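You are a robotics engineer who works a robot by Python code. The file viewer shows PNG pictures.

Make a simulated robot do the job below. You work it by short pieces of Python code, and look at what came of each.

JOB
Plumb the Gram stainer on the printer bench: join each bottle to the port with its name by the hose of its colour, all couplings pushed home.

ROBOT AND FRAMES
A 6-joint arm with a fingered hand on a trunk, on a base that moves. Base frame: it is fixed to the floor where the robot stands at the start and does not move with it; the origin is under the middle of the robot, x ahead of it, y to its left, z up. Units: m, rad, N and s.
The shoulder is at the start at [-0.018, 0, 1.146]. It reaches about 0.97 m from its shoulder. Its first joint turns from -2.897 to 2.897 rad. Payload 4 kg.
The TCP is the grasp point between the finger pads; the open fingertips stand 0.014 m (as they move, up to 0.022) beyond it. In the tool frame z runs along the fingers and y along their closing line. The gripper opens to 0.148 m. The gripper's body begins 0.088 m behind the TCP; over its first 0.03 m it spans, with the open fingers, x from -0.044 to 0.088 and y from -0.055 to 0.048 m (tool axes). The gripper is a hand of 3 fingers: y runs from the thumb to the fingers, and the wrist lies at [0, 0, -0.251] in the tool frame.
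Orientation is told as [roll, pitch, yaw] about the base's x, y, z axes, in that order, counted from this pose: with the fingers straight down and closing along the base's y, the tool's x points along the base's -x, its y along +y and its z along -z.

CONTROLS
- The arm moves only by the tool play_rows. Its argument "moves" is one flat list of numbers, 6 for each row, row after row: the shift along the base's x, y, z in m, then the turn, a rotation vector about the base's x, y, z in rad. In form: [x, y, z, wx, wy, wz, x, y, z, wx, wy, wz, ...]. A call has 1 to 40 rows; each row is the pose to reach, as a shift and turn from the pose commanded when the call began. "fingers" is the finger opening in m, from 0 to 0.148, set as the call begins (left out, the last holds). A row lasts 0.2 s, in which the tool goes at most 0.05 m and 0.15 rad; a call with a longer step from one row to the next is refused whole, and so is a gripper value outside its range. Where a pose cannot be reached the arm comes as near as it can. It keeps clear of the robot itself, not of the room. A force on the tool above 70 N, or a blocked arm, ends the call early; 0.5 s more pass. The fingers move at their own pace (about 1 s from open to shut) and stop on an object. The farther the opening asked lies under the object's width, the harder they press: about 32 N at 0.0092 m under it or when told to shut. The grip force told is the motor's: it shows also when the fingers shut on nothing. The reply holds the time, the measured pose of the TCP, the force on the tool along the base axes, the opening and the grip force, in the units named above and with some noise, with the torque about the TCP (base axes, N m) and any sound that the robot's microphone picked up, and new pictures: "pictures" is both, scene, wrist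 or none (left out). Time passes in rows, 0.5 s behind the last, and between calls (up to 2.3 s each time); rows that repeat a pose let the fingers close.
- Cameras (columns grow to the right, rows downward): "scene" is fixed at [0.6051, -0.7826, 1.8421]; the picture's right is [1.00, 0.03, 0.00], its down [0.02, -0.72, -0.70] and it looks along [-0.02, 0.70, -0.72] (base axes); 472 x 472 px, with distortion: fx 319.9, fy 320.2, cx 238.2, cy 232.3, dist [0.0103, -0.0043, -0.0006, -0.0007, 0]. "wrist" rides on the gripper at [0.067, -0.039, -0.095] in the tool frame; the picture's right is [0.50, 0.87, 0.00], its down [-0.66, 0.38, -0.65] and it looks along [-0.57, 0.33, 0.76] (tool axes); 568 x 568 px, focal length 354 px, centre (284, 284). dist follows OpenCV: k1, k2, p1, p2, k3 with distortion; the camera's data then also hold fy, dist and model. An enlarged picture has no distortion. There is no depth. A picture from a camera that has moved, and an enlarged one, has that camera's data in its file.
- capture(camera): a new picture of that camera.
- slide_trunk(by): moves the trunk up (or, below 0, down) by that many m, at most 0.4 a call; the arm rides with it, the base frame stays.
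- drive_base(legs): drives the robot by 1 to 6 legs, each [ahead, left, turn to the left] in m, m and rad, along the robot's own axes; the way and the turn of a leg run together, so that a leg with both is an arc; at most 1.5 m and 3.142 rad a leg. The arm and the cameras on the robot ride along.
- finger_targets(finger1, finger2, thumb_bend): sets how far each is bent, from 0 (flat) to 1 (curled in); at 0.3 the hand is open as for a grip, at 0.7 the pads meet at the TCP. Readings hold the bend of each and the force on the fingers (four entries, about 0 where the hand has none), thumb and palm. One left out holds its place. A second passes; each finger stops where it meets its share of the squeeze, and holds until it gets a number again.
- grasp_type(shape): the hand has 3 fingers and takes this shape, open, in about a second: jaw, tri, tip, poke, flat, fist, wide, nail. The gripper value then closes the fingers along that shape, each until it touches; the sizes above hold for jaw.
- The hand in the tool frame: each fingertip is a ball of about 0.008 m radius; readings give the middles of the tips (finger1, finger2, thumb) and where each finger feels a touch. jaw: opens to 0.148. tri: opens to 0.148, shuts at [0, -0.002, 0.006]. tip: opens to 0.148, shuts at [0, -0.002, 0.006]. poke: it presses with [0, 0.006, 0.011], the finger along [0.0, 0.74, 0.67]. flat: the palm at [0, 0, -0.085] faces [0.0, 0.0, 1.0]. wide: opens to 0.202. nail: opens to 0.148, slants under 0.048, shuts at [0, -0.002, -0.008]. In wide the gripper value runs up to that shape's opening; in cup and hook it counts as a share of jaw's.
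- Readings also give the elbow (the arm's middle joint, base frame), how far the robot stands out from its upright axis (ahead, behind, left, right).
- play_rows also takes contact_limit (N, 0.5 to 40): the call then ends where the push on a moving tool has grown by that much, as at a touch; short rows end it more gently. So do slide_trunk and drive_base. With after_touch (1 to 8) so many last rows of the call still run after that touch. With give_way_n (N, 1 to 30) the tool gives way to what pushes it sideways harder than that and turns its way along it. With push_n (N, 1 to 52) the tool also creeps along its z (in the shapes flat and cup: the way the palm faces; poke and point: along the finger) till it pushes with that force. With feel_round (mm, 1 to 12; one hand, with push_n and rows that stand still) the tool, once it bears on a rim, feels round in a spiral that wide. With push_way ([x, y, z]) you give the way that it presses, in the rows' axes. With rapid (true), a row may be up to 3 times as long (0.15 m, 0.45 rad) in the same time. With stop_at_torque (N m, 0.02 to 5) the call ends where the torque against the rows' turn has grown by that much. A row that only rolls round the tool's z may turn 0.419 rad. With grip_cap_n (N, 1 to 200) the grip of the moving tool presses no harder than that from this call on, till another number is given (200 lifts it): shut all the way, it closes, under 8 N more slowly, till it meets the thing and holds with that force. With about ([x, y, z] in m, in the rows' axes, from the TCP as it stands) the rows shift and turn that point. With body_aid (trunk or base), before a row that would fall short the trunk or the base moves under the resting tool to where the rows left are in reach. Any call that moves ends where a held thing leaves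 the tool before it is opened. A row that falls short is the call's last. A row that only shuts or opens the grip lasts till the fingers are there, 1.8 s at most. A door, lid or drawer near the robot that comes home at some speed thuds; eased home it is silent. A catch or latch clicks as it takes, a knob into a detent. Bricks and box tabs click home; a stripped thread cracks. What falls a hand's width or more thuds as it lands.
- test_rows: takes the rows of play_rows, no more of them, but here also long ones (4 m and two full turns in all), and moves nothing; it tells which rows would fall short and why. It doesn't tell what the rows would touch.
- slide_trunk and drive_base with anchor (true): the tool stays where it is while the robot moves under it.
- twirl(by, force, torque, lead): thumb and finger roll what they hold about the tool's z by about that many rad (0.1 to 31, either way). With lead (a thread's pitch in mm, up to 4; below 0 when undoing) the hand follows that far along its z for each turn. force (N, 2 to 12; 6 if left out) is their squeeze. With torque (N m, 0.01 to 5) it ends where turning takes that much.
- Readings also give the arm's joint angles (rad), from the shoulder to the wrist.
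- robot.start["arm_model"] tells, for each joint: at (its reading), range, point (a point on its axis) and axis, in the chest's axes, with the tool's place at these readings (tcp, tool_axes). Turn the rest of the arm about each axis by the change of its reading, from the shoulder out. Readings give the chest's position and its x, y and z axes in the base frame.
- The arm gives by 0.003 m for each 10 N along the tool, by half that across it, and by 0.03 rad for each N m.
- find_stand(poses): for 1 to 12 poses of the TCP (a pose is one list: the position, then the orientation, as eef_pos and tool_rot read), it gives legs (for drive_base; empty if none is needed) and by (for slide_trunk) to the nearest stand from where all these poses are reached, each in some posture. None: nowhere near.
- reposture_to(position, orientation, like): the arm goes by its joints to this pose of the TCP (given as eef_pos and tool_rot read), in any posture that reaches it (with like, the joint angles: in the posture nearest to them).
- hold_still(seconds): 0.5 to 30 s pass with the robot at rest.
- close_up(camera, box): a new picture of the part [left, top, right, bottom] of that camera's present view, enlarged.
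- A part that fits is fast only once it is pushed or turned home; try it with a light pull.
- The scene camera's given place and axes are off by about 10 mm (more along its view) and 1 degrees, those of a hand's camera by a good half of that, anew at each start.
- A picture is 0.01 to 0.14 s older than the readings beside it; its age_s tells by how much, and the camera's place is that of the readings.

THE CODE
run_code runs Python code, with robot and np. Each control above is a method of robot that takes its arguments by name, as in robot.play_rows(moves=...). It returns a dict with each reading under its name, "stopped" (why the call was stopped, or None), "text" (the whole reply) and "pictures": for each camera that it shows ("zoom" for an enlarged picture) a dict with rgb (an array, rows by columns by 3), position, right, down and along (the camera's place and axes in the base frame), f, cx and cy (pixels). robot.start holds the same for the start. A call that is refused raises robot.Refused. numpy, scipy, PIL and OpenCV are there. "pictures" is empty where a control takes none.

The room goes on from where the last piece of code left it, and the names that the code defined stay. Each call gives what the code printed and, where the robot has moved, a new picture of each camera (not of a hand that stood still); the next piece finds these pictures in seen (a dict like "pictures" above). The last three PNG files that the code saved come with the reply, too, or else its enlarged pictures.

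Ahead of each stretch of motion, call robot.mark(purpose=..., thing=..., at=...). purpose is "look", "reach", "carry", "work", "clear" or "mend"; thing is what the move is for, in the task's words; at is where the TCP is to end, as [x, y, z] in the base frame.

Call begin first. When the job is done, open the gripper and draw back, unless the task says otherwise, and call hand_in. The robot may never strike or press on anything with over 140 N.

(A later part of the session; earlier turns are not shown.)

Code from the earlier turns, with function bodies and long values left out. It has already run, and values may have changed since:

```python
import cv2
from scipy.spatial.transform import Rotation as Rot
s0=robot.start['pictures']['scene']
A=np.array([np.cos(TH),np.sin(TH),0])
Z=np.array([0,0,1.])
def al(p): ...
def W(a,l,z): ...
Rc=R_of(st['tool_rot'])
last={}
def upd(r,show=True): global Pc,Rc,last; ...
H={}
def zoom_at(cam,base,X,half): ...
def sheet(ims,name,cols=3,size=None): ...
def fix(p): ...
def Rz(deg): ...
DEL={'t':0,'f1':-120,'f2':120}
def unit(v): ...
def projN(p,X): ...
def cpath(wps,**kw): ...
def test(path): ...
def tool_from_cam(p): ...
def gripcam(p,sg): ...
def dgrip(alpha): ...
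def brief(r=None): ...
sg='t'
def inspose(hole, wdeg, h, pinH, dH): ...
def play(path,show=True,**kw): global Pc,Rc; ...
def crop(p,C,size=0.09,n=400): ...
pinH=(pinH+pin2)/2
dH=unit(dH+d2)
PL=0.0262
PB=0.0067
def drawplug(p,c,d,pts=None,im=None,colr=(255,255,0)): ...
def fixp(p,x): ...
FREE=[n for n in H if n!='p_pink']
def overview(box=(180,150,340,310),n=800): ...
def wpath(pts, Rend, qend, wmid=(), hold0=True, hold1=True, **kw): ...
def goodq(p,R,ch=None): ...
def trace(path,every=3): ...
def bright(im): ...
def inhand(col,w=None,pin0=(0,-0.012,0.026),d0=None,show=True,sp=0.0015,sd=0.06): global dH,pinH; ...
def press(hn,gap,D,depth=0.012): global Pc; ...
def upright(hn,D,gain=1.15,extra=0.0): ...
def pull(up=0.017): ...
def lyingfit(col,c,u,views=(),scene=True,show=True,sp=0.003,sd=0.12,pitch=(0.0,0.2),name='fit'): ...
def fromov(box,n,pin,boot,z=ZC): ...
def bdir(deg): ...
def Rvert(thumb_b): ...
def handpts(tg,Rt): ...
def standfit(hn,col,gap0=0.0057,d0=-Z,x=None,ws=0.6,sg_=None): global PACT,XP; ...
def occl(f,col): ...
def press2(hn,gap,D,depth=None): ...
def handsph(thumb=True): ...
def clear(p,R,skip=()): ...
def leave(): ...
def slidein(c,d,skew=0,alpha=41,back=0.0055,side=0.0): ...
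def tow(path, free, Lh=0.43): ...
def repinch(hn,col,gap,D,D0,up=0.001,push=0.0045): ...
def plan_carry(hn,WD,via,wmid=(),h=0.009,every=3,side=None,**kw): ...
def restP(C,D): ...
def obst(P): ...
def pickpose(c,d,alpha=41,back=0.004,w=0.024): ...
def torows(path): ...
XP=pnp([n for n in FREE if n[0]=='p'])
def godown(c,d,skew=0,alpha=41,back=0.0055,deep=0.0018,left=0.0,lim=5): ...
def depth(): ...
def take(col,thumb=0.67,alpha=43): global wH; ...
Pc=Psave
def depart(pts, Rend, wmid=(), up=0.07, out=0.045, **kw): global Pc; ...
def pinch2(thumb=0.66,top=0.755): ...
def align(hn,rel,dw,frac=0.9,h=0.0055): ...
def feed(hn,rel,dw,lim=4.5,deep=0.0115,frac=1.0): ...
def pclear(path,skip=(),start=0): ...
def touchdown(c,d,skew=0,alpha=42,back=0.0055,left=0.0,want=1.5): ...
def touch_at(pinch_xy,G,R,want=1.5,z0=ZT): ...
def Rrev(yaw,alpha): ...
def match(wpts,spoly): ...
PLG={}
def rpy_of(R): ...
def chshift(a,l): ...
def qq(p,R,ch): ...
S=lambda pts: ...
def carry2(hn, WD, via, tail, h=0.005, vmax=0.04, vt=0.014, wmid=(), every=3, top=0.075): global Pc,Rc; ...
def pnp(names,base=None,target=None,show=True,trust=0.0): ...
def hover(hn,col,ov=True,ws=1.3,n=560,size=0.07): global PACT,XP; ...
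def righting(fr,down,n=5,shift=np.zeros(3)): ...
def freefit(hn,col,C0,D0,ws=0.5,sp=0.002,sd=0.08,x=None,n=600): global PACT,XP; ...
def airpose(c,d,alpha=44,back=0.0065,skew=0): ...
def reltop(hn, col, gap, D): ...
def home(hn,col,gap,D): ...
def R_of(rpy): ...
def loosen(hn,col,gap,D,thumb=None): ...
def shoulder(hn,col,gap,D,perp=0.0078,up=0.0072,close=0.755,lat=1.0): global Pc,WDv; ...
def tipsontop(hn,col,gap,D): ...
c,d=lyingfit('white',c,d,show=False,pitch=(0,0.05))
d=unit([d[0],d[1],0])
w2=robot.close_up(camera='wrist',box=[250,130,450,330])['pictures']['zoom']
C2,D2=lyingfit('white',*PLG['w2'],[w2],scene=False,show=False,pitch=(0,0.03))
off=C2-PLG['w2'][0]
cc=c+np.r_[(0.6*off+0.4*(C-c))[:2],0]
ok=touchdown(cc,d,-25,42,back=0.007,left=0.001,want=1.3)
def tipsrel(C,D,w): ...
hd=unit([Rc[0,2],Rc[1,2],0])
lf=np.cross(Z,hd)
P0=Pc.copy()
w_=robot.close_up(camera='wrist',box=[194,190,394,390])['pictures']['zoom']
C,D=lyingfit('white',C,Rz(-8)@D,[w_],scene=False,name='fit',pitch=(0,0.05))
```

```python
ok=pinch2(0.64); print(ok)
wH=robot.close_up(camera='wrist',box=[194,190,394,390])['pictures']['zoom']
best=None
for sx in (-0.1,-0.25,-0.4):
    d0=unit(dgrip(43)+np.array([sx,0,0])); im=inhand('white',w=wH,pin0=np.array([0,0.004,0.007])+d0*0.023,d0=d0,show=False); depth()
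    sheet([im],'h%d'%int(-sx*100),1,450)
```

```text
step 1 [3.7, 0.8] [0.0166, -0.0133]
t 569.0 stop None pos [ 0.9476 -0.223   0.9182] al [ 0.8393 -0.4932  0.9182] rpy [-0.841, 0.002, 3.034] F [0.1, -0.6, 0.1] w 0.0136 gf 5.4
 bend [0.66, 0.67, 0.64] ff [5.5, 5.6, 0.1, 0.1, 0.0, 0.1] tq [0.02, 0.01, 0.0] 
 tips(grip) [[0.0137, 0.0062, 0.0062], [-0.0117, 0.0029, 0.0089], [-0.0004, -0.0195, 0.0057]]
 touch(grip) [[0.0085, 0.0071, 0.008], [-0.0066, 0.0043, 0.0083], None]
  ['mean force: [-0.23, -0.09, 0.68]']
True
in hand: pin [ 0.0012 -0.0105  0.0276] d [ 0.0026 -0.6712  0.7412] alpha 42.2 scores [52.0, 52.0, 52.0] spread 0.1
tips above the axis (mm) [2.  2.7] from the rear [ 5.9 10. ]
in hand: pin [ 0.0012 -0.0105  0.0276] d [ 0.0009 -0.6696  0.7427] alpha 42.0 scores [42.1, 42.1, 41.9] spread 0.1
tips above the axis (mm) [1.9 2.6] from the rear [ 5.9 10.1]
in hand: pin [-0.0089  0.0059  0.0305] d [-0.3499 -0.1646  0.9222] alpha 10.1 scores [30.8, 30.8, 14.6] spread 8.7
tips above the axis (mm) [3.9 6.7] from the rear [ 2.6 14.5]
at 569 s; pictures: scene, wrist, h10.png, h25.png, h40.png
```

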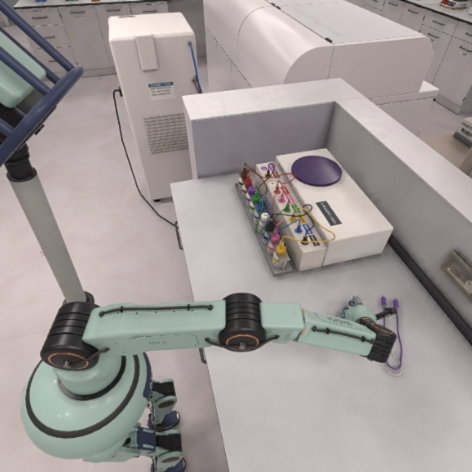

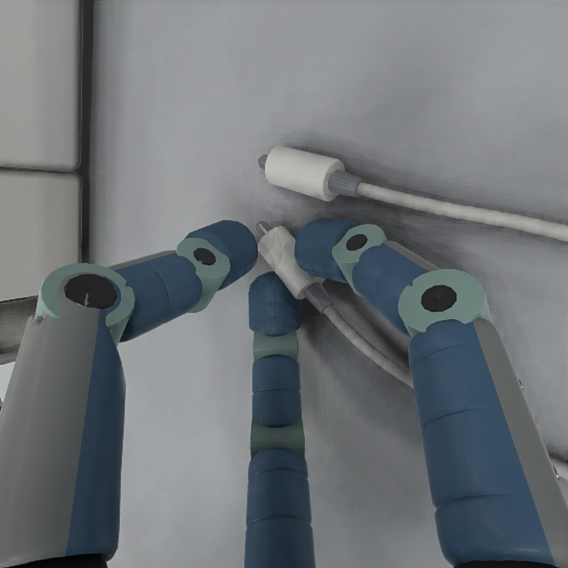

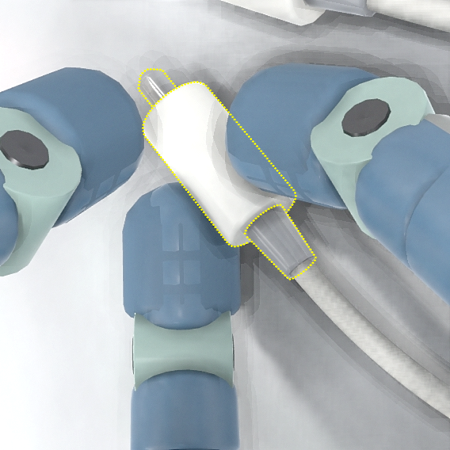

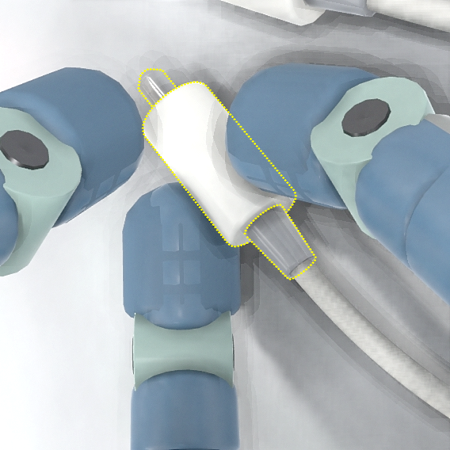

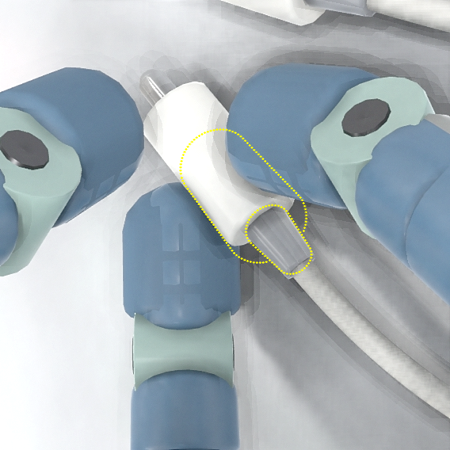

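```python
r=upd(robot.finger_targets(thumb_bend=0.672),False); brief()
im=inhand('white',pin0=np.array([0.0012,-0.0105,0.0276]),d0=dgrip(42),show=True); depth()
hn='b_white'; col='white'; WD=-25
tg,Rt=inspose(H[hn],WD,0.07,pinH,dH); qe=goodq(tg,Rt)
path=[(Pc+Z*0.004,Rc)]+wpath([Pc+Z*0.035,W(0.74,-0.46,0.975),W(0.60,-0.43,1.02),W(0.45,-0.46,1.20),W(0.43,-0.42,1.27),W(0.48,-0.25,1.20),W(0.64,-0.10,1.16),tg+Z*0.03,tg],Rt,qe,vmax=0.042)
trace(path,3); t=test(path); m=pclear(path,start=1)
c2,d2=PLG['w2']; tw=tow(path,c2-d2*0.025); print([np.round(al(f),3).tolist() for f in tw][::3], np.round(al(tw[-1]),3))
```

```text
bend [0.66, 0.67, 0.66] ff [5.5, 5.7, 0.0, 0.1, 0.0, 0.0] tq [0.01, 0.01, 0.01] 
 tips(grip) [[0.0137, 0.0062, 0.0062], [-0.0116, 0.0041, 0.008], [-0.0004, -0.0143, 0.0057]]
 touch(grip) [[0.008, 0.0062, 0.0084], [-0.0055, 0.0032, 0.0095], None]
  ['mean force: [0.29, -0.25, 0.0]']
in hand: pin [ 0.0011 -0.0105  0.0275] d [-0.0037 -0.6735  0.7392] alpha 42.3 scores [47.3, 47.1, 46.9] spread 0.1
tips above the axis (mm) [2.  2.3] from the rear [5.8 8.6]
0 [ 0.839 -0.493  0.924] wr [ 0.76 -0.66  1.09] [0.25 1.23 0.65 0.94 1.19 1.35] 
3 [ 0.765 -0.469  0.971] wr [ 0.72 -0.64  1.15] [0.22 0.95 1.06 0.86 1.19 1.35] 
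6 [ 0.651 -0.442  1.005] wr [ 0.66 -0.59  1.21] [0.17 0.67 1.44 0.69 1.19 1.38] 
9 [ 0.555 -0.44   1.077] wr [ 0.58 -0.55  1.3 ] [0.13 0.34 1.73 0.5  1.19 1.4 ] 
12 [ 0.477 -0.451  1.17 ] wr [ 0.48 -0.52  1.41] [ 0.07 -0.04  1.91  0.3   1.19  1.43] 
15 [ 0.44  -0.439  1.237] wr [ 0.4  -0.45  1.48] [-0.13 -0.28  1.95  0.03  1.19  1.47] 
18 [ 0.442 -0.386  1.251] wr [ 0.38 -0.37  1.49] [-0.44 -0.27  1.93 -0.23  1.19  1.51] 
21 [ 0.473 -0.288  1.217] wr [ 0.4  -0.24  1.45] [-0.72 -0.03  1.81 -0.45  1.18  1.54] 
24 [ 0.542 -0.193  1.185] wr [ 0.44 -0.13  1.41] [-0.83  0.28  1.55 -0.61  1.18  1.56] 
27 [ 0.628 -0.111  1.16 ] wr [ 0.49 -0.05  1.36] [-0.85  0.58  1.19 -0.75  1.18  1.58] 
30 [ 0.67  -0.074  1.103] wr [ 0.52 -0.    1.29] [-0.86  0.81  0.99 -0.87  1.18  1.6 ] 
31 rows: every row is in reach
least room [((55, 'b_blue', [0.0, -0.03, 0.0]), 30), ((66, 'b_blue', [0.0, -0.03, 0.0]), 29), ((97, 'b_black', [0.0, -0.02, 0.01]), 28)]
[[0.877, -0.506, 0.907], [0.877, -0.506, 0.907], [0.877, -0.506, 0.907], [0.877, -0.506, 0.907], [0.767, -0.495, 0.907], [0.634, -0.482, 0.907], [0.582, -0.468, 0.907], [0.582, -0.468, 0.907], [0.579, -0.445, 0.907], [0.586, -0.383, 0.907], [0.591, -0.366, 0.907]] [ 0.591 -0.366  0.907]
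at 570 s; pictures: scene, wrist, hand.png
```

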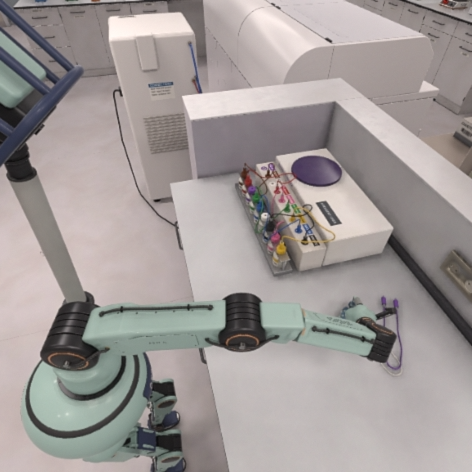

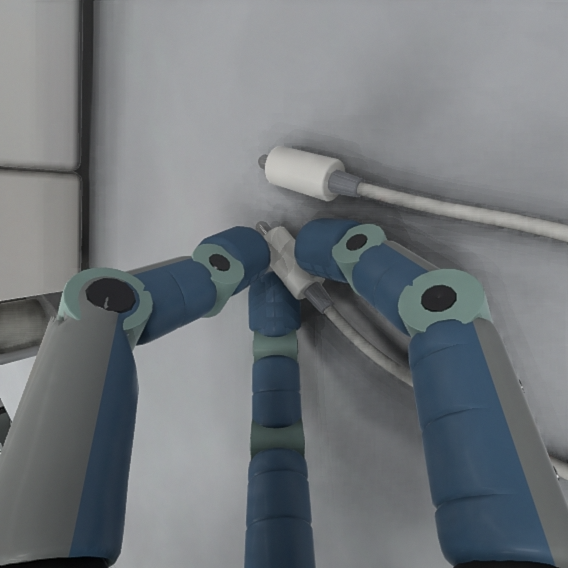

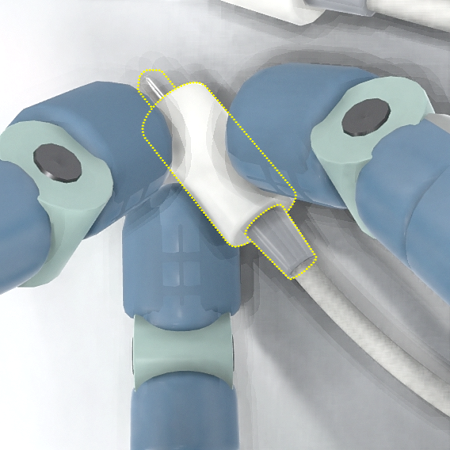

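```python
import inspect
trace(path,3); test(path)
print(al(Pc),Pc)
im=overview((150,130,400,380),1000); sheet([im],'ov',1,1000)
```

```text
0 [ 0.839 -0.493  0.924] wr [ 0.76 -0.66  1.09] [0.25 1.23 0.65 0.94 1.19 1.35] 
3 [ 0.765 -0.469  0.971] wr [ 0.72 -0.64  1.15] [0.22 0.95 1.06 0.86 1.19 1.35] 
6 [ 0.651 -0.442  1.005] wr [ 0.66 -0.59  1.21] [0.17 0.67 1.44 0.69 1.19 1.38] 
9 [ 0.555 -0.44   1.077] wr [ 0.58 -0.55  1.3 ] [0.13 0.34 1.73 0.5  1.19 1.4 ] 
12 [ 0.477 -0.451  1.17 ] wr [ 0.48 -0.52  1.41] [ 0.07 -0.04  1.91  0.3   1.19  1.43] 
15 [ 0.44  -0.439  1.237] wr [ 0.4  -0.45  1.48] [-0.13 -0.28  1.95  0.03  1.19  1.47] 
18 [ 0.442 -0.386  1.251] wr [ 0.38 -0.37  1.49] [-0.44 -0.27  1.93 -0.23  1.19  1.51] 
21 [ 0.473 -0.288  1.217] wr [ 0.4  -0.24  1.45] [-0.72 -0.03  1.81 -0.45  1.18  1.54] 
24 [ 0.542 -0.193  1.185] wr [ 0.44 -0.13  1.41] [-0.83  0.28  1.55 -0.61  1.18  1.56] 
27 [ 0.628 -0.111  1.16 ] wr [ 0.49 -0.05  1.36] [-0.85  0.58  1.19 -0.75  1.18  1.58] 
30 [ 0.67  -0.074  1.103] wr [ 0.52 -0.    1.29] [-0.86  0.81  0.99 -0.87  1.18  1.6 ] 
31 rows: every row is in reach
[ 0.8385 -0.4929  0.9203] [ 0.9467 -0.2229  0.9203]
at 570 s; pictures: scene, wrist, ov.png
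```

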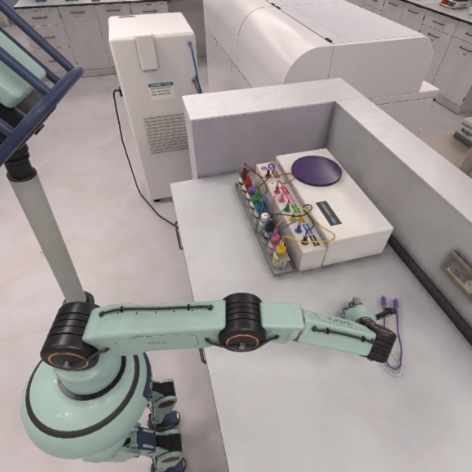

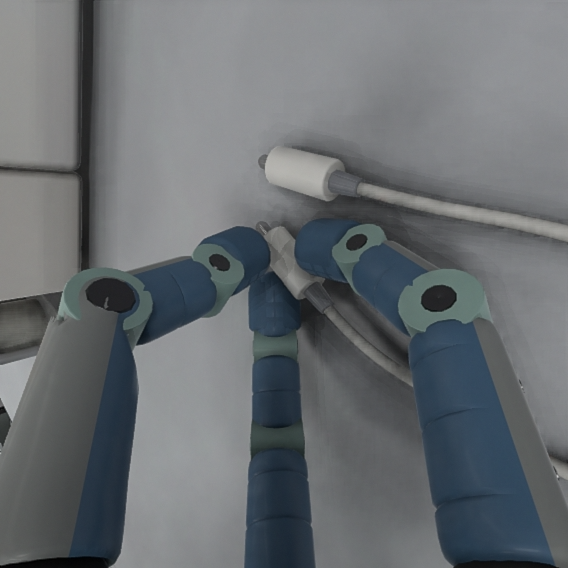

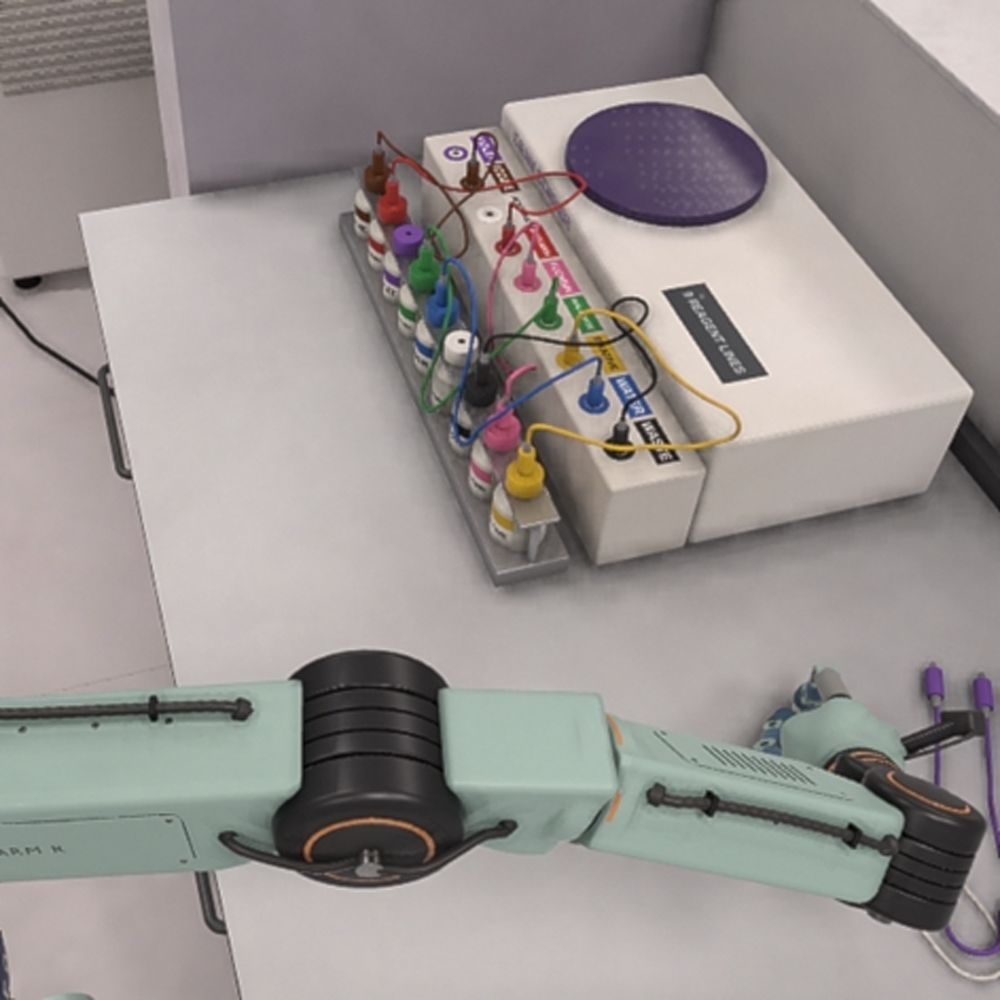

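```python
robot.mark(purpose='carry',thing='white hose coupling to the white bottle',at=[float(v) for v in tg])
r=play(path); brief()
wz=robot.close_up(camera='wrist',box=[134,110,434,410])['pictures']['zoom']
sheet([overview((200,180,440,420),900),cv2.resize(bright(wz['rgb']),(900,900))],'ov',2,900)
```

```text
t 576.6 stop None pos [0.6649 0.1293 1.0995] al [ 0.6734 -0.0731  1.0995] rpy [0.731, 0.007, -1.708] F [-0.7, -0.7, 0.2] w 0.009 gf 4.8
OFF [ 0.0027  0.0014 -0.0032]
 bend [0.66, 0.67, 0.66] ff [4.9, 4.9, 0.0, 0.0, 0.0, 0.0] tq [0.01, 0.0, 0.01] 
 tips(grip) [[0.0148, 0.005, 0.0071], [-0.0116, 0.0041, 0.008], [-0.0004, -0.0143, 0.0057]]
 touch(grip) [[0.0077, 0.0053, 0.0086], [-0.0055, 0.0044, 0.0101], None]
at 577 s; pictures: scene, wrist, ov.png
```

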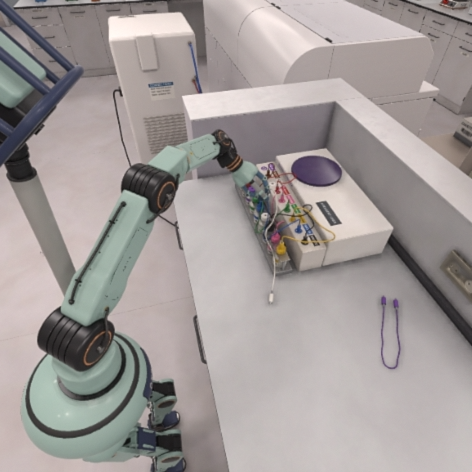

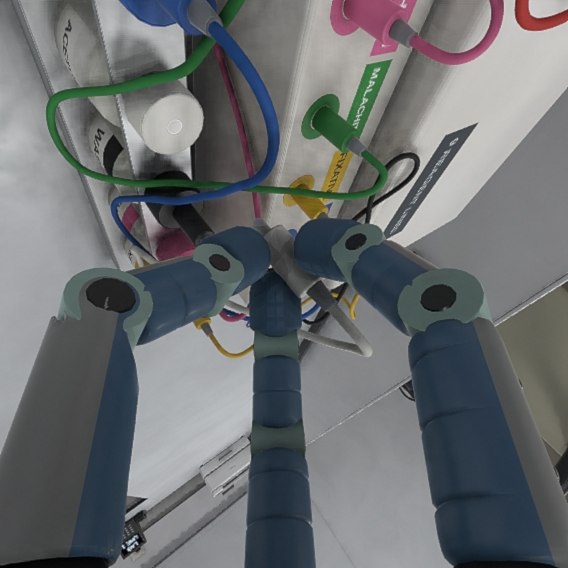

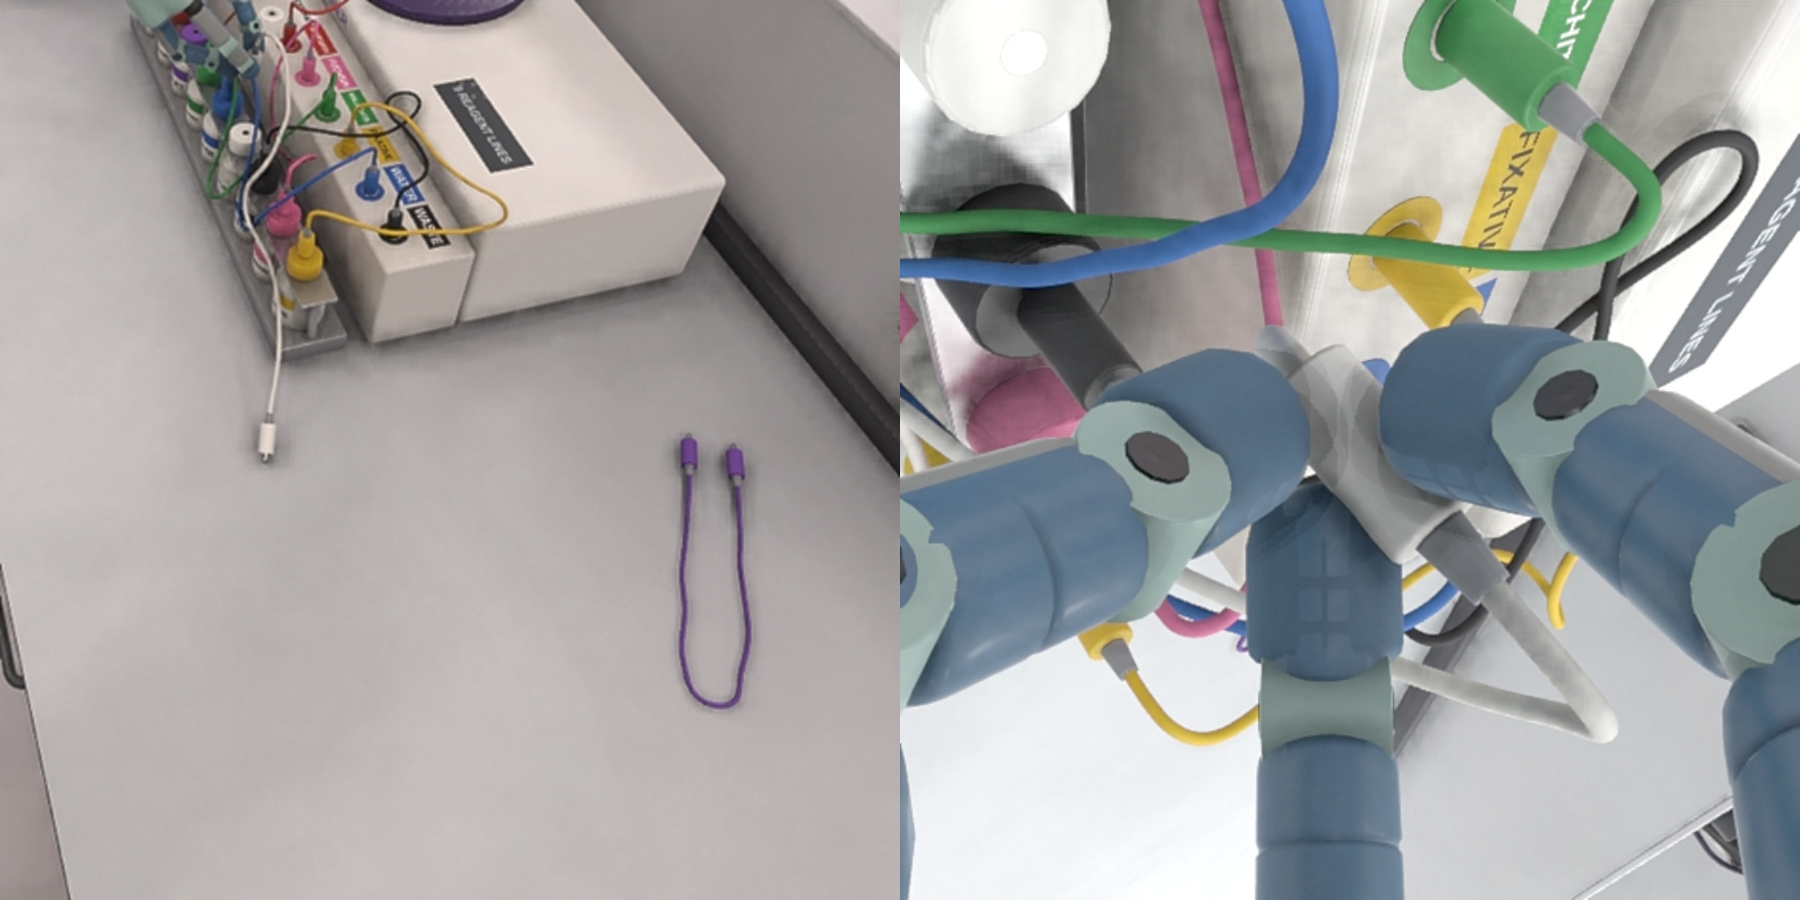

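```python
X=H['b_white']
w=robot.capture(camera='wrist')['pictures']['wrist']
x=pnp(FREE,target='b_white',trust=0.6); print(x)
fw=fixp(w,x)
sz=zoom_at('scene',fix(s0),X+Z*0.035,40); fz=fix(sz); print(sz['rgb'].shape)
nz=sz['rgb'].shape[0]/900
im=cv2.resize(sz['rgb'],(900,900),interpolation=cv2.INTER_CUBIC)
imw=cv2.resize(w['rgb'][:400,:400],(900,900),interpolation=cv2.INTER_CUBIC)
# vertical line over the hole
for f,img,k in ((fz,im,1/nz),(fw,imw,900/400)):
    pts=projN(f,np.array([X+Z*h for h in np.arange(0,0.071,0.01)]))*k
    for p in pts: cv2.circle(img,tuple(np.round(p).astype(int)),3,(255,0,255),-1)
sheet([im,imw],'ov',2,900)
```

```text
pnp [('b_white', 8, [-0.8, 0.3])] prior [-0.9 -0.6  1.4] shift [-0.2  0.4  1.4] res 0.8
[-0.0002  0.0004  0.0014  0.0001 -0.0001  0.0001]
(472, 472, 3)
at 579 s; pictures: ov.png
```

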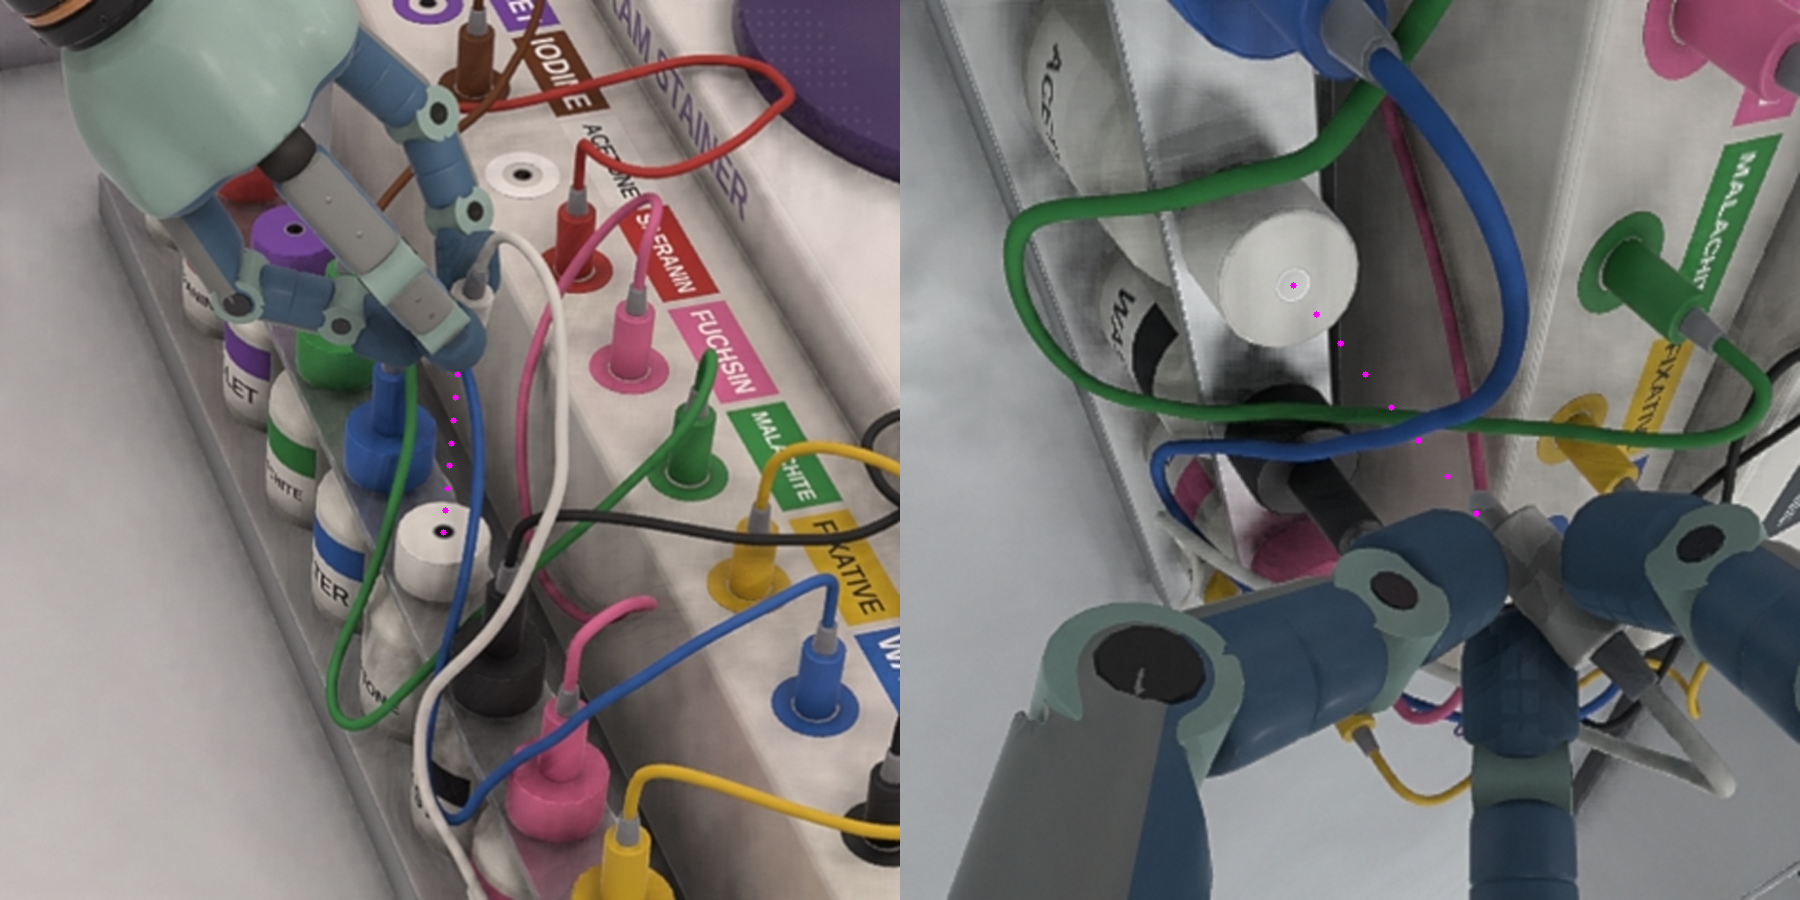

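```python
k=400/900
def wp(l): return [((u-900)*k,v*k) for u,v in l]
print('hole',al(X))
print('blue'); match(wp([(1385,70),(1440,130),(1490,200),(1515,280),(1505,365),(1470,408),(1420,425),(1350,442),(1280,447),(1200,447),(1160,460)]),[(440,330),(467,372),(476,420),(477,480),(470,540),(462,600),(448,660),(435,720),(433,780),(450,820)])
print('green'); match(wp([(1420,40),(1370,105),(1320,155),(1250,178),(1180,195),(1100,205),(1030,218),(1012,260)]),[(405,340),(411,380),(408,440),(395,500),(378,560),(355,620),(335,680),(335,710),(355,725)])
print('green2'); match(wp([(1100,393),(1200,410),(1300,412),(1400,418),(1500,430),(1600,437)]),[(355,725),(400,695),(450,648),(490,605),(550,550),(620,485),(670,435),(705,385)])
for n in ('b_blue','b_black'): print(n,al(H[n]))
G=Rc@Rz(-DEL[sg]); print('tips',[np.round(al(Pc+Rc@np.array(t)),3) for t in last['fingertips']],'pin',al(Pc+G@pinH))
sheet([im],'ov',1,300)
```

```text
hole [ 0.6806 -0.0771  1.0026]
blue
(215.55555555555554, 31.11111111111111) [ 0.705 -0.041  0.997] 0.0000
(240.0, 57.77777777777777) [ 0.703 -0.041  1.02 ] 0.0000
(262.22222222222223, 88.88888888888889) [ 0.695 -0.036  1.047] 0.0000
(273.3333333333333, 124.44444444444444) [ 0.689 -0.04   1.061] 0.0012
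(268.88888888888886, 162.2222222222222) [ 0.685 -0.049  1.068] 0.0003
(253.33333333333331, 181.33333333333331) [ 0.689 -0.07   1.056] 0.0000
(231.1111111111111, 188.88888888888889) [ 0.687 -0.084  1.043] 0.0000
(200.0, 196.44444444444443) [ 0.681 -0.102  1.026] 0.0000
(168.88888888888889, 198.66666666666666) [ 0.672 -0.118  1.005] 0.0001
(133.33333333333331, 198.66666666666666) [ 0.66  -0.136  0.98 ] 0.0000
(115.55555555555554, 204.44444444444443) [ 0.653 -0.152  0.964] 0.0008
green
(231.1111111111111, 17.77777777777778) [ 0.685 -0.017  1.038] 0.0007
(208.88888888888889, 46.666666666666664) [ 0.683 -0.029  1.03 ] 0.0001
(186.66666666666666, 68.88888888888889) [ 0.679 -0.041  1.021] 0.0000
(155.55555555555554, 79.1111111111111) [ 0.673 -0.052  1.005] 0.0000
(124.44444444444444, 86.66666666666666) [ 0.665 -0.062  0.99 ] 0.0001
(88.88888888888889, 91.1111111111111) [ 0.654 -0.073  0.971] 0.0000
(57.77777777777777, 96.88888888888889) [ 0.646 -0.094  0.936] 0.0000
(49.77777777777777, 115.55555555555554) [ 0.638 -0.097  0.947] 0.0003
green2
(88.88888888888889, 174.66666666666666) [ 0.643 -0.121  0.967] 0.0001
(133.33333333333331, 182.2222222222222) [ 0.662 -0.12   0.983] 0.0000
(177.77777777777777, 183.11111111111111) [ 0.681 -0.115  0.999] 0.0000
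(222.2222222222222, 185.77777777777777) [ 0.701 -0.112  1.015] 0.0000
(266.66666666666663, 191.11111111111111) [ 0.72  -0.109  1.031] 0.0000
(311.1111111111111, 194.2222222222222) [ 0.739 -0.105  1.047] 0.0000
b_blue [ 0.6804 -0.0202  1.0026]
b_black [ 0.6807 -0.1341  1.0026]
tips [array([ 0.684, -0.064,  1.101]), array([ 0.673, -0.088,  1.1  ]), array([ 0.664, -0.071,  1.089])] pin [ 0.6806 -0.0771  1.0753]
at 579 s; pictures: ov.png
```

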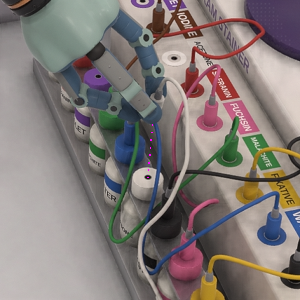

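```python
inhand(col,pin0=pinH,d0=dH,show=False,sp=0.001)
tg,Rt=inspose(H[hn],WD,0.0065,pinH,dH)
path=cpath([(tg-A*0.012+Z*0.058,Rt),(tg-A*0.014+Z*0.03,Rt),(tg-A*0.013+Z*0.004,Rt),(tg-A*0.006,Rt),(tg,Rt)],vmax=0.016)
trace(path,1); test(path); pclear(path)
sheet([im],'ov',1,200)
```

```text
in hand: pin [ 0.0026 -0.0125  0.0257] d [ 0.0415 -0.7681  0.639 ] alpha 50.2 scores [39.7, 39.7, 39.7] spread 0.0
0 [ 0.665 -0.074  1.099] wr [0.5  0.   1.27] [-0.88  0.81  1.03 -0.94  1.19  1.66] 
1 [ 0.657 -0.074  1.088] wr [0.49 0.01 1.25] [-0.91  0.82  1.09 -1.04  1.2   1.74] 
2 [ 0.656 -0.074  1.074] wr [0.48 0.01 1.23] [-0.91  0.84  1.11 -1.06  1.19  1.78] 
3 [ 0.656 -0.074  1.06 ] wr [0.48 0.01 1.22] [-0.91  0.85  1.12 -1.07  1.17  1.8 ] 
4 [ 0.657 -0.074  1.046] wr [0.48 0.01 1.21] [-0.91  0.87  1.12 -1.08  1.16  1.82] 
5 [ 0.664 -0.074  1.038] wr [0.49 0.01 1.2 ] [-0.9   0.89  1.1  -1.08  1.15  1.82] 
6 [ 0.669 -0.074  1.038] wr [0.5  0.01 1.2 ] [-0.89  0.9   1.08 -1.08  1.15  1.8 ] 
7 rows: every row is in reach
least room [((7, 'b_white_cap', [0.0, -0.02, 0.01]), 6), ((9, 'b_white_cap', [0.0, -0.02, 0.01]), 5), ((20, 'b_white_cap', [0.0, -0.02, 0.01]), 4)]
at 579 s; pictures: scene, wrist, ov.png
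```

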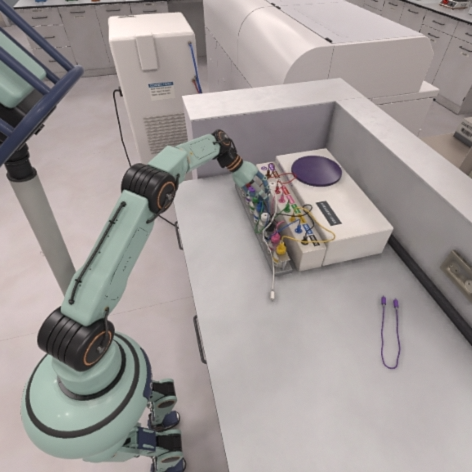

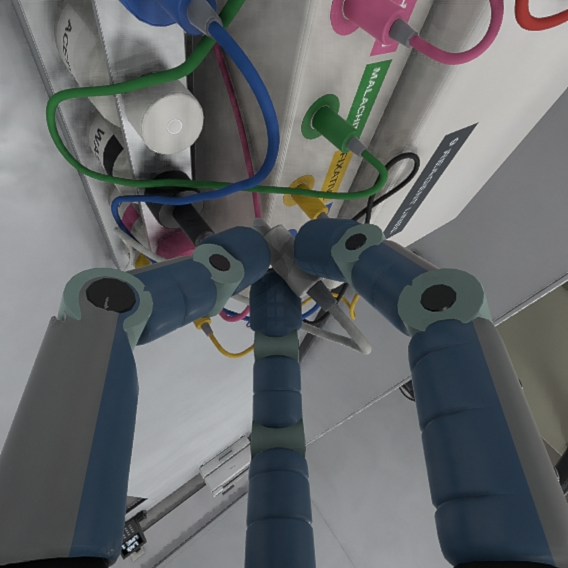

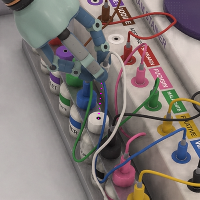

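```python
w_=robot.close_up(camera='wrist',box=[224,190,364,330])['pictures']['zoom']
p0,d0_=pinH.copy(),dH.copy()
gw=gripcam(w_,sg); gw2=dict(gw)
im1=drawplug(gw2,pinH-dH*(PL/2+PB),dH)
gh=gripcam(wH,sg)
print(wH['rgb'].shape)
a=cv2.resize(wH['rgb'][int((190-190)*2.84):int(140*2.84),int(30*2.84):int(170*2.84)],(568,568),interpolation=cv2.INTER_CUBIC)
sheet([a,w_['rgb'],im1],'fit',3,600)
```

```text
(568, 568, 3)
at 579 s; pictures: fit.png
```

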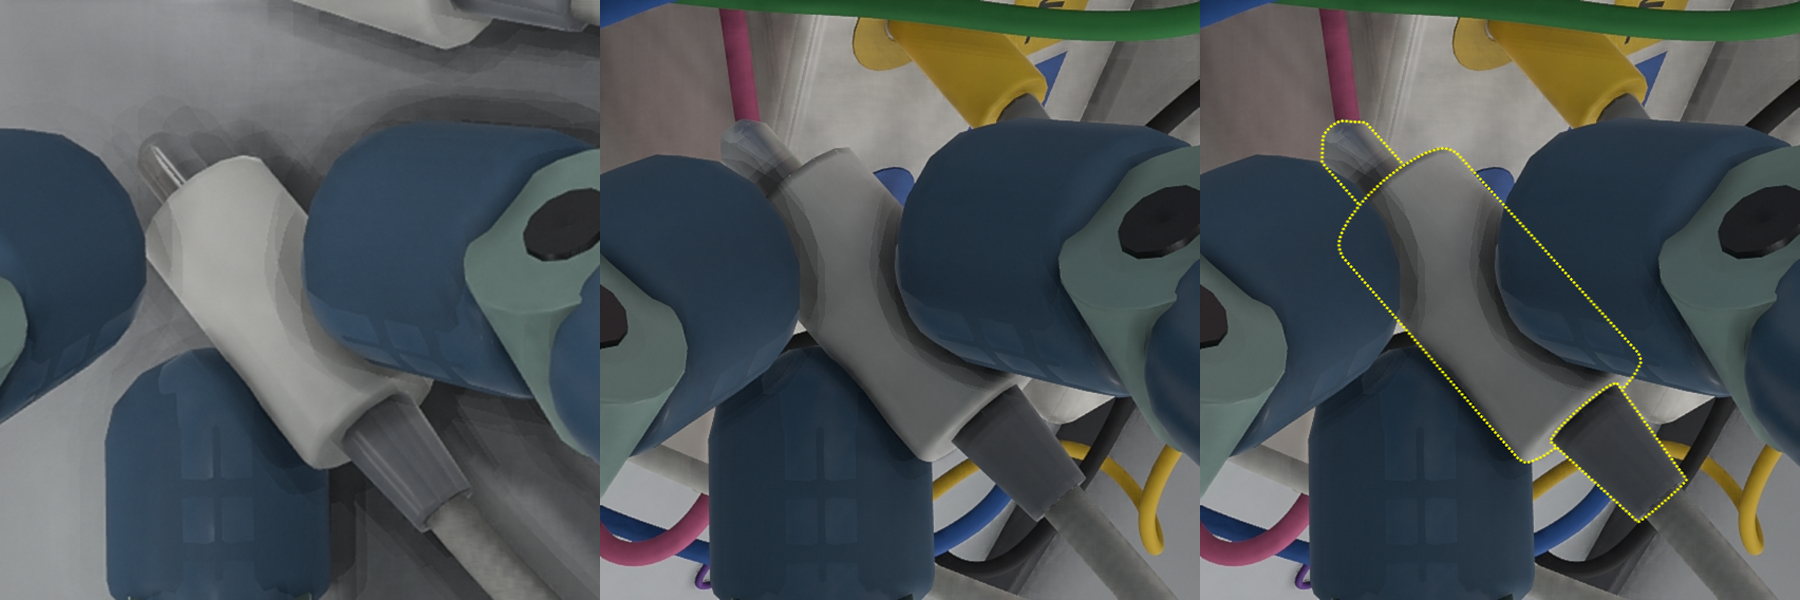

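```python
r=upd(robot.finger_targets(thumb_bend=0.68),False); brief()
im=inhand(col,pin0=pinH,d0=dH,show=False,sp=0.001); depth()
sheet([im],'fit',1,500)
```

```text
bend [0.66, 0.68, 0.67] ff [4.9, 4.8, 0.1, 0.0, 0.0, 0.1] tq [-0.01, 0.0, 0.0] 
 tips(grip) [[0.0148, 0.005, 0.0071], [-0.0116, 0.0041, 0.008], [-0.0003, -0.0119, 0.0057]]
 touch(grip) [[0.0077, 0.0051, 0.008], [-0.0048, 0.005, 0.0099], None]
  ['mean force: [-0.21, 0.16, -0.38]']
in hand: pin [ 0.0026 -0.0128  0.0257] d [ 0.0613 -0.7892  0.6111] alpha 52.2 scores [37.0, 37.0, 36.9] spread 0.0
tips above the axis (mm) [3.8 3.6] from the rear [8.2 7.9]
at 580 s; pictures: scene, wrist, fit.png
```

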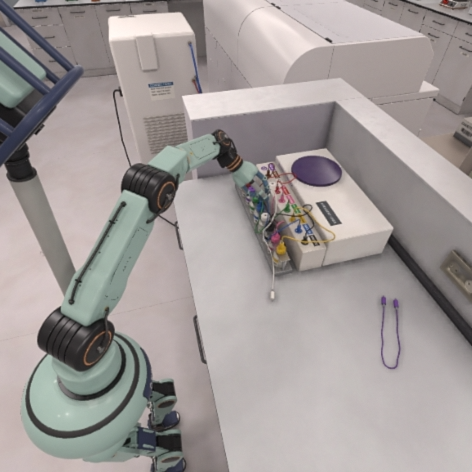

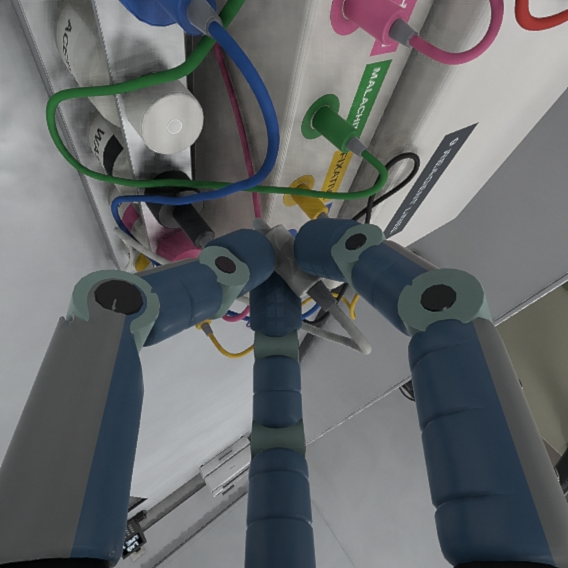

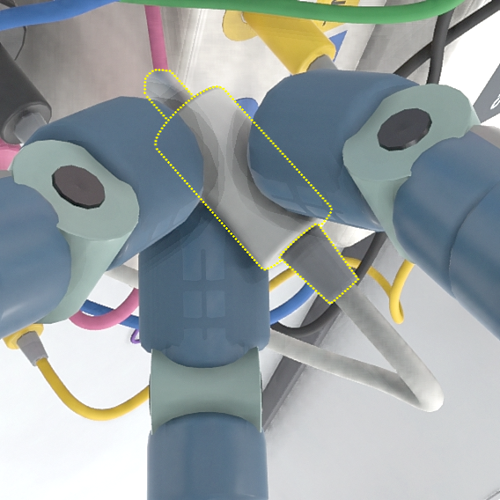

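```python
print(PB,PL)
tg,Rt=inspose(H[hn],WD,0.0075,pinH,dH)
path=cpath([(tg-A*0.012+Z*0.058,Rt),(tg-A*0.014+Z*0.03,Rt),(tg-A*0.013+Z*0.004,Rt),(tg-A*0.006,Rt),(tg,Rt)],vmax=0.014)
test(path); pclear(path)
robot.mark(purpose='carry',thing='white hose coupling to the white bottle',at=[float(v) for v in tg])
r=play(path); brief()
OTHER=['blue','green']; MAN=[]
rel,dw=hover(hn,col)
```

```text
0.0067 0.0262
8 rows: every row is in reach
least room [((8, 'b_white_cap', [0.0, -0.02, 0.01]), 7), ((9, 'b_white_cap', [0.0, -0.02, 0.01]), 6), ((18, 'b_white_cap', [0.0, -0.02, 0.01]), 5)]
t 581.5 stop None pos [0.6605 0.1283 1.0368] al [ 0.6689 -0.0728  1.0368] rpy [0.906, -0.059, -1.711] F [0.1, 0.2, -0.7] w 0.007 gf 5.2
 bend [0.66, 0.68, 0.67] ff [4.9, 4.8, 0.1, 0.0, 0.0, 0.0] tq [-0.01, -0.02, 0.0] 
 tips(grip) [[0.0148, 0.005, 0.0071], [-0.0116, 0.0041, 0.008], [0.0005, -0.0121, 0.0047]]
 touch(grip) [[0.0075, 0.0063, 0.0082], [-0.0056, 0.0056, 0.0105], None]
in hand: pin [ 0.0011 -0.011   0.028 ] d [ 0.0336 -0.7519  0.6584] alpha 48.8 scores [40.6, 40.6, 40.6] spread 0.0
pnp [('b_white', 11, [-3.6, 2.5])] prior [0.3 0.1 2.5] shift [0.3 0.4 1.8] res 0.6
wrist only: pin-hole mm [ 2.3 -1.7  7.9] lean [-3.   1.9] actual-cmd [-0.3  0.2 -2.3]
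both views: pin-hole mm [0.2 0.2 8.1] lean [-2.2  1.4] [93.1, 93.1]
at 582 s; pictures: scene, wrist, fit.png
```

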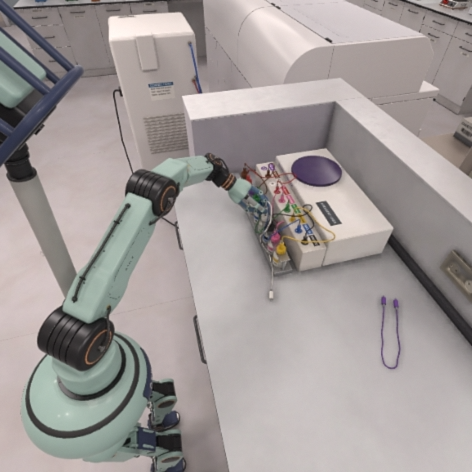

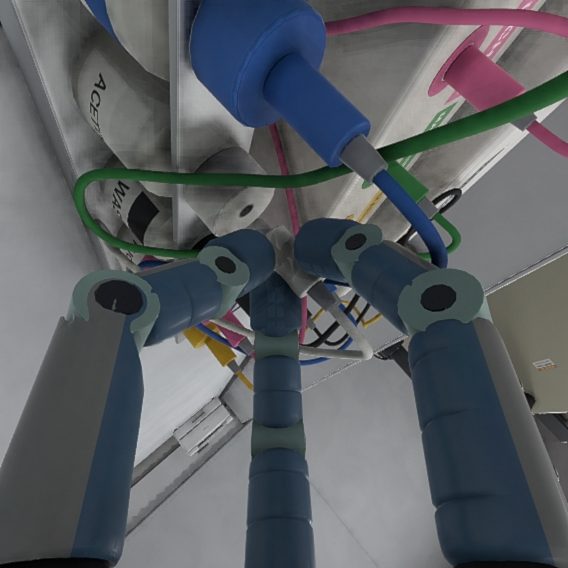

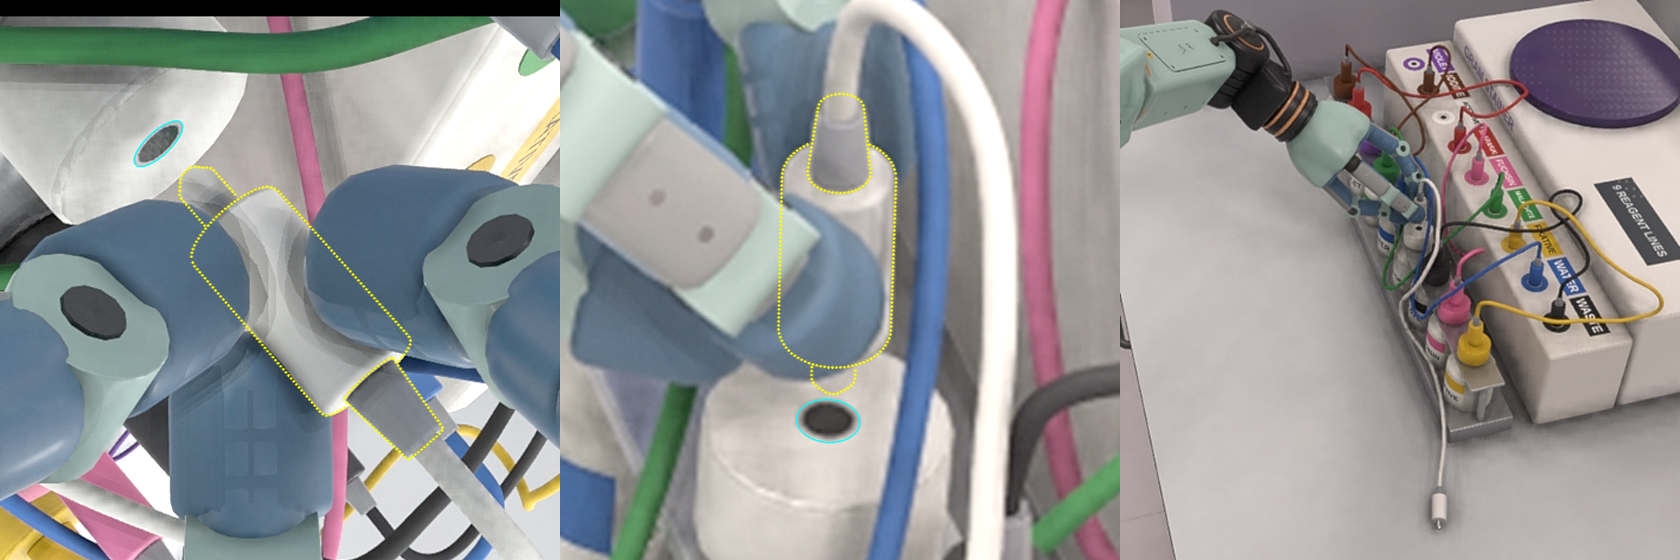

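```python
X=H[hn]; wz=robot.close_up(camera='wrist',box=[220,180,360,320])['pictures']['zoom']; sz=zoom_at('scene',fix(s0),X+Z*0.025,20)
fw,fs_=fixp(wz,XP),fix(sz)
qw=crop(fw,X+Z*0.026,0.065,850); qs=crop(fs_,X+Z*0.026,0.065,850)
Pt,Rt_=tool_from_cam(wz); G=Rot.from_rotvec(XP[3:]).as_matrix()@Rt_@Rz(-DEL[sg]); pin=Pt+XP[:3]+G@pinH; D0=G@dH; C0=pin-D0*(PL/2+PB)
print(np.round((pin-X)*1000,1))
sheet([drawplug(qw,C0,D0),drawplug(qs,C0,D0)],'fit',2,850)
```

```text
[ 2.3 -1.7  7.9]
at 582 s; pictures: fit.png
```

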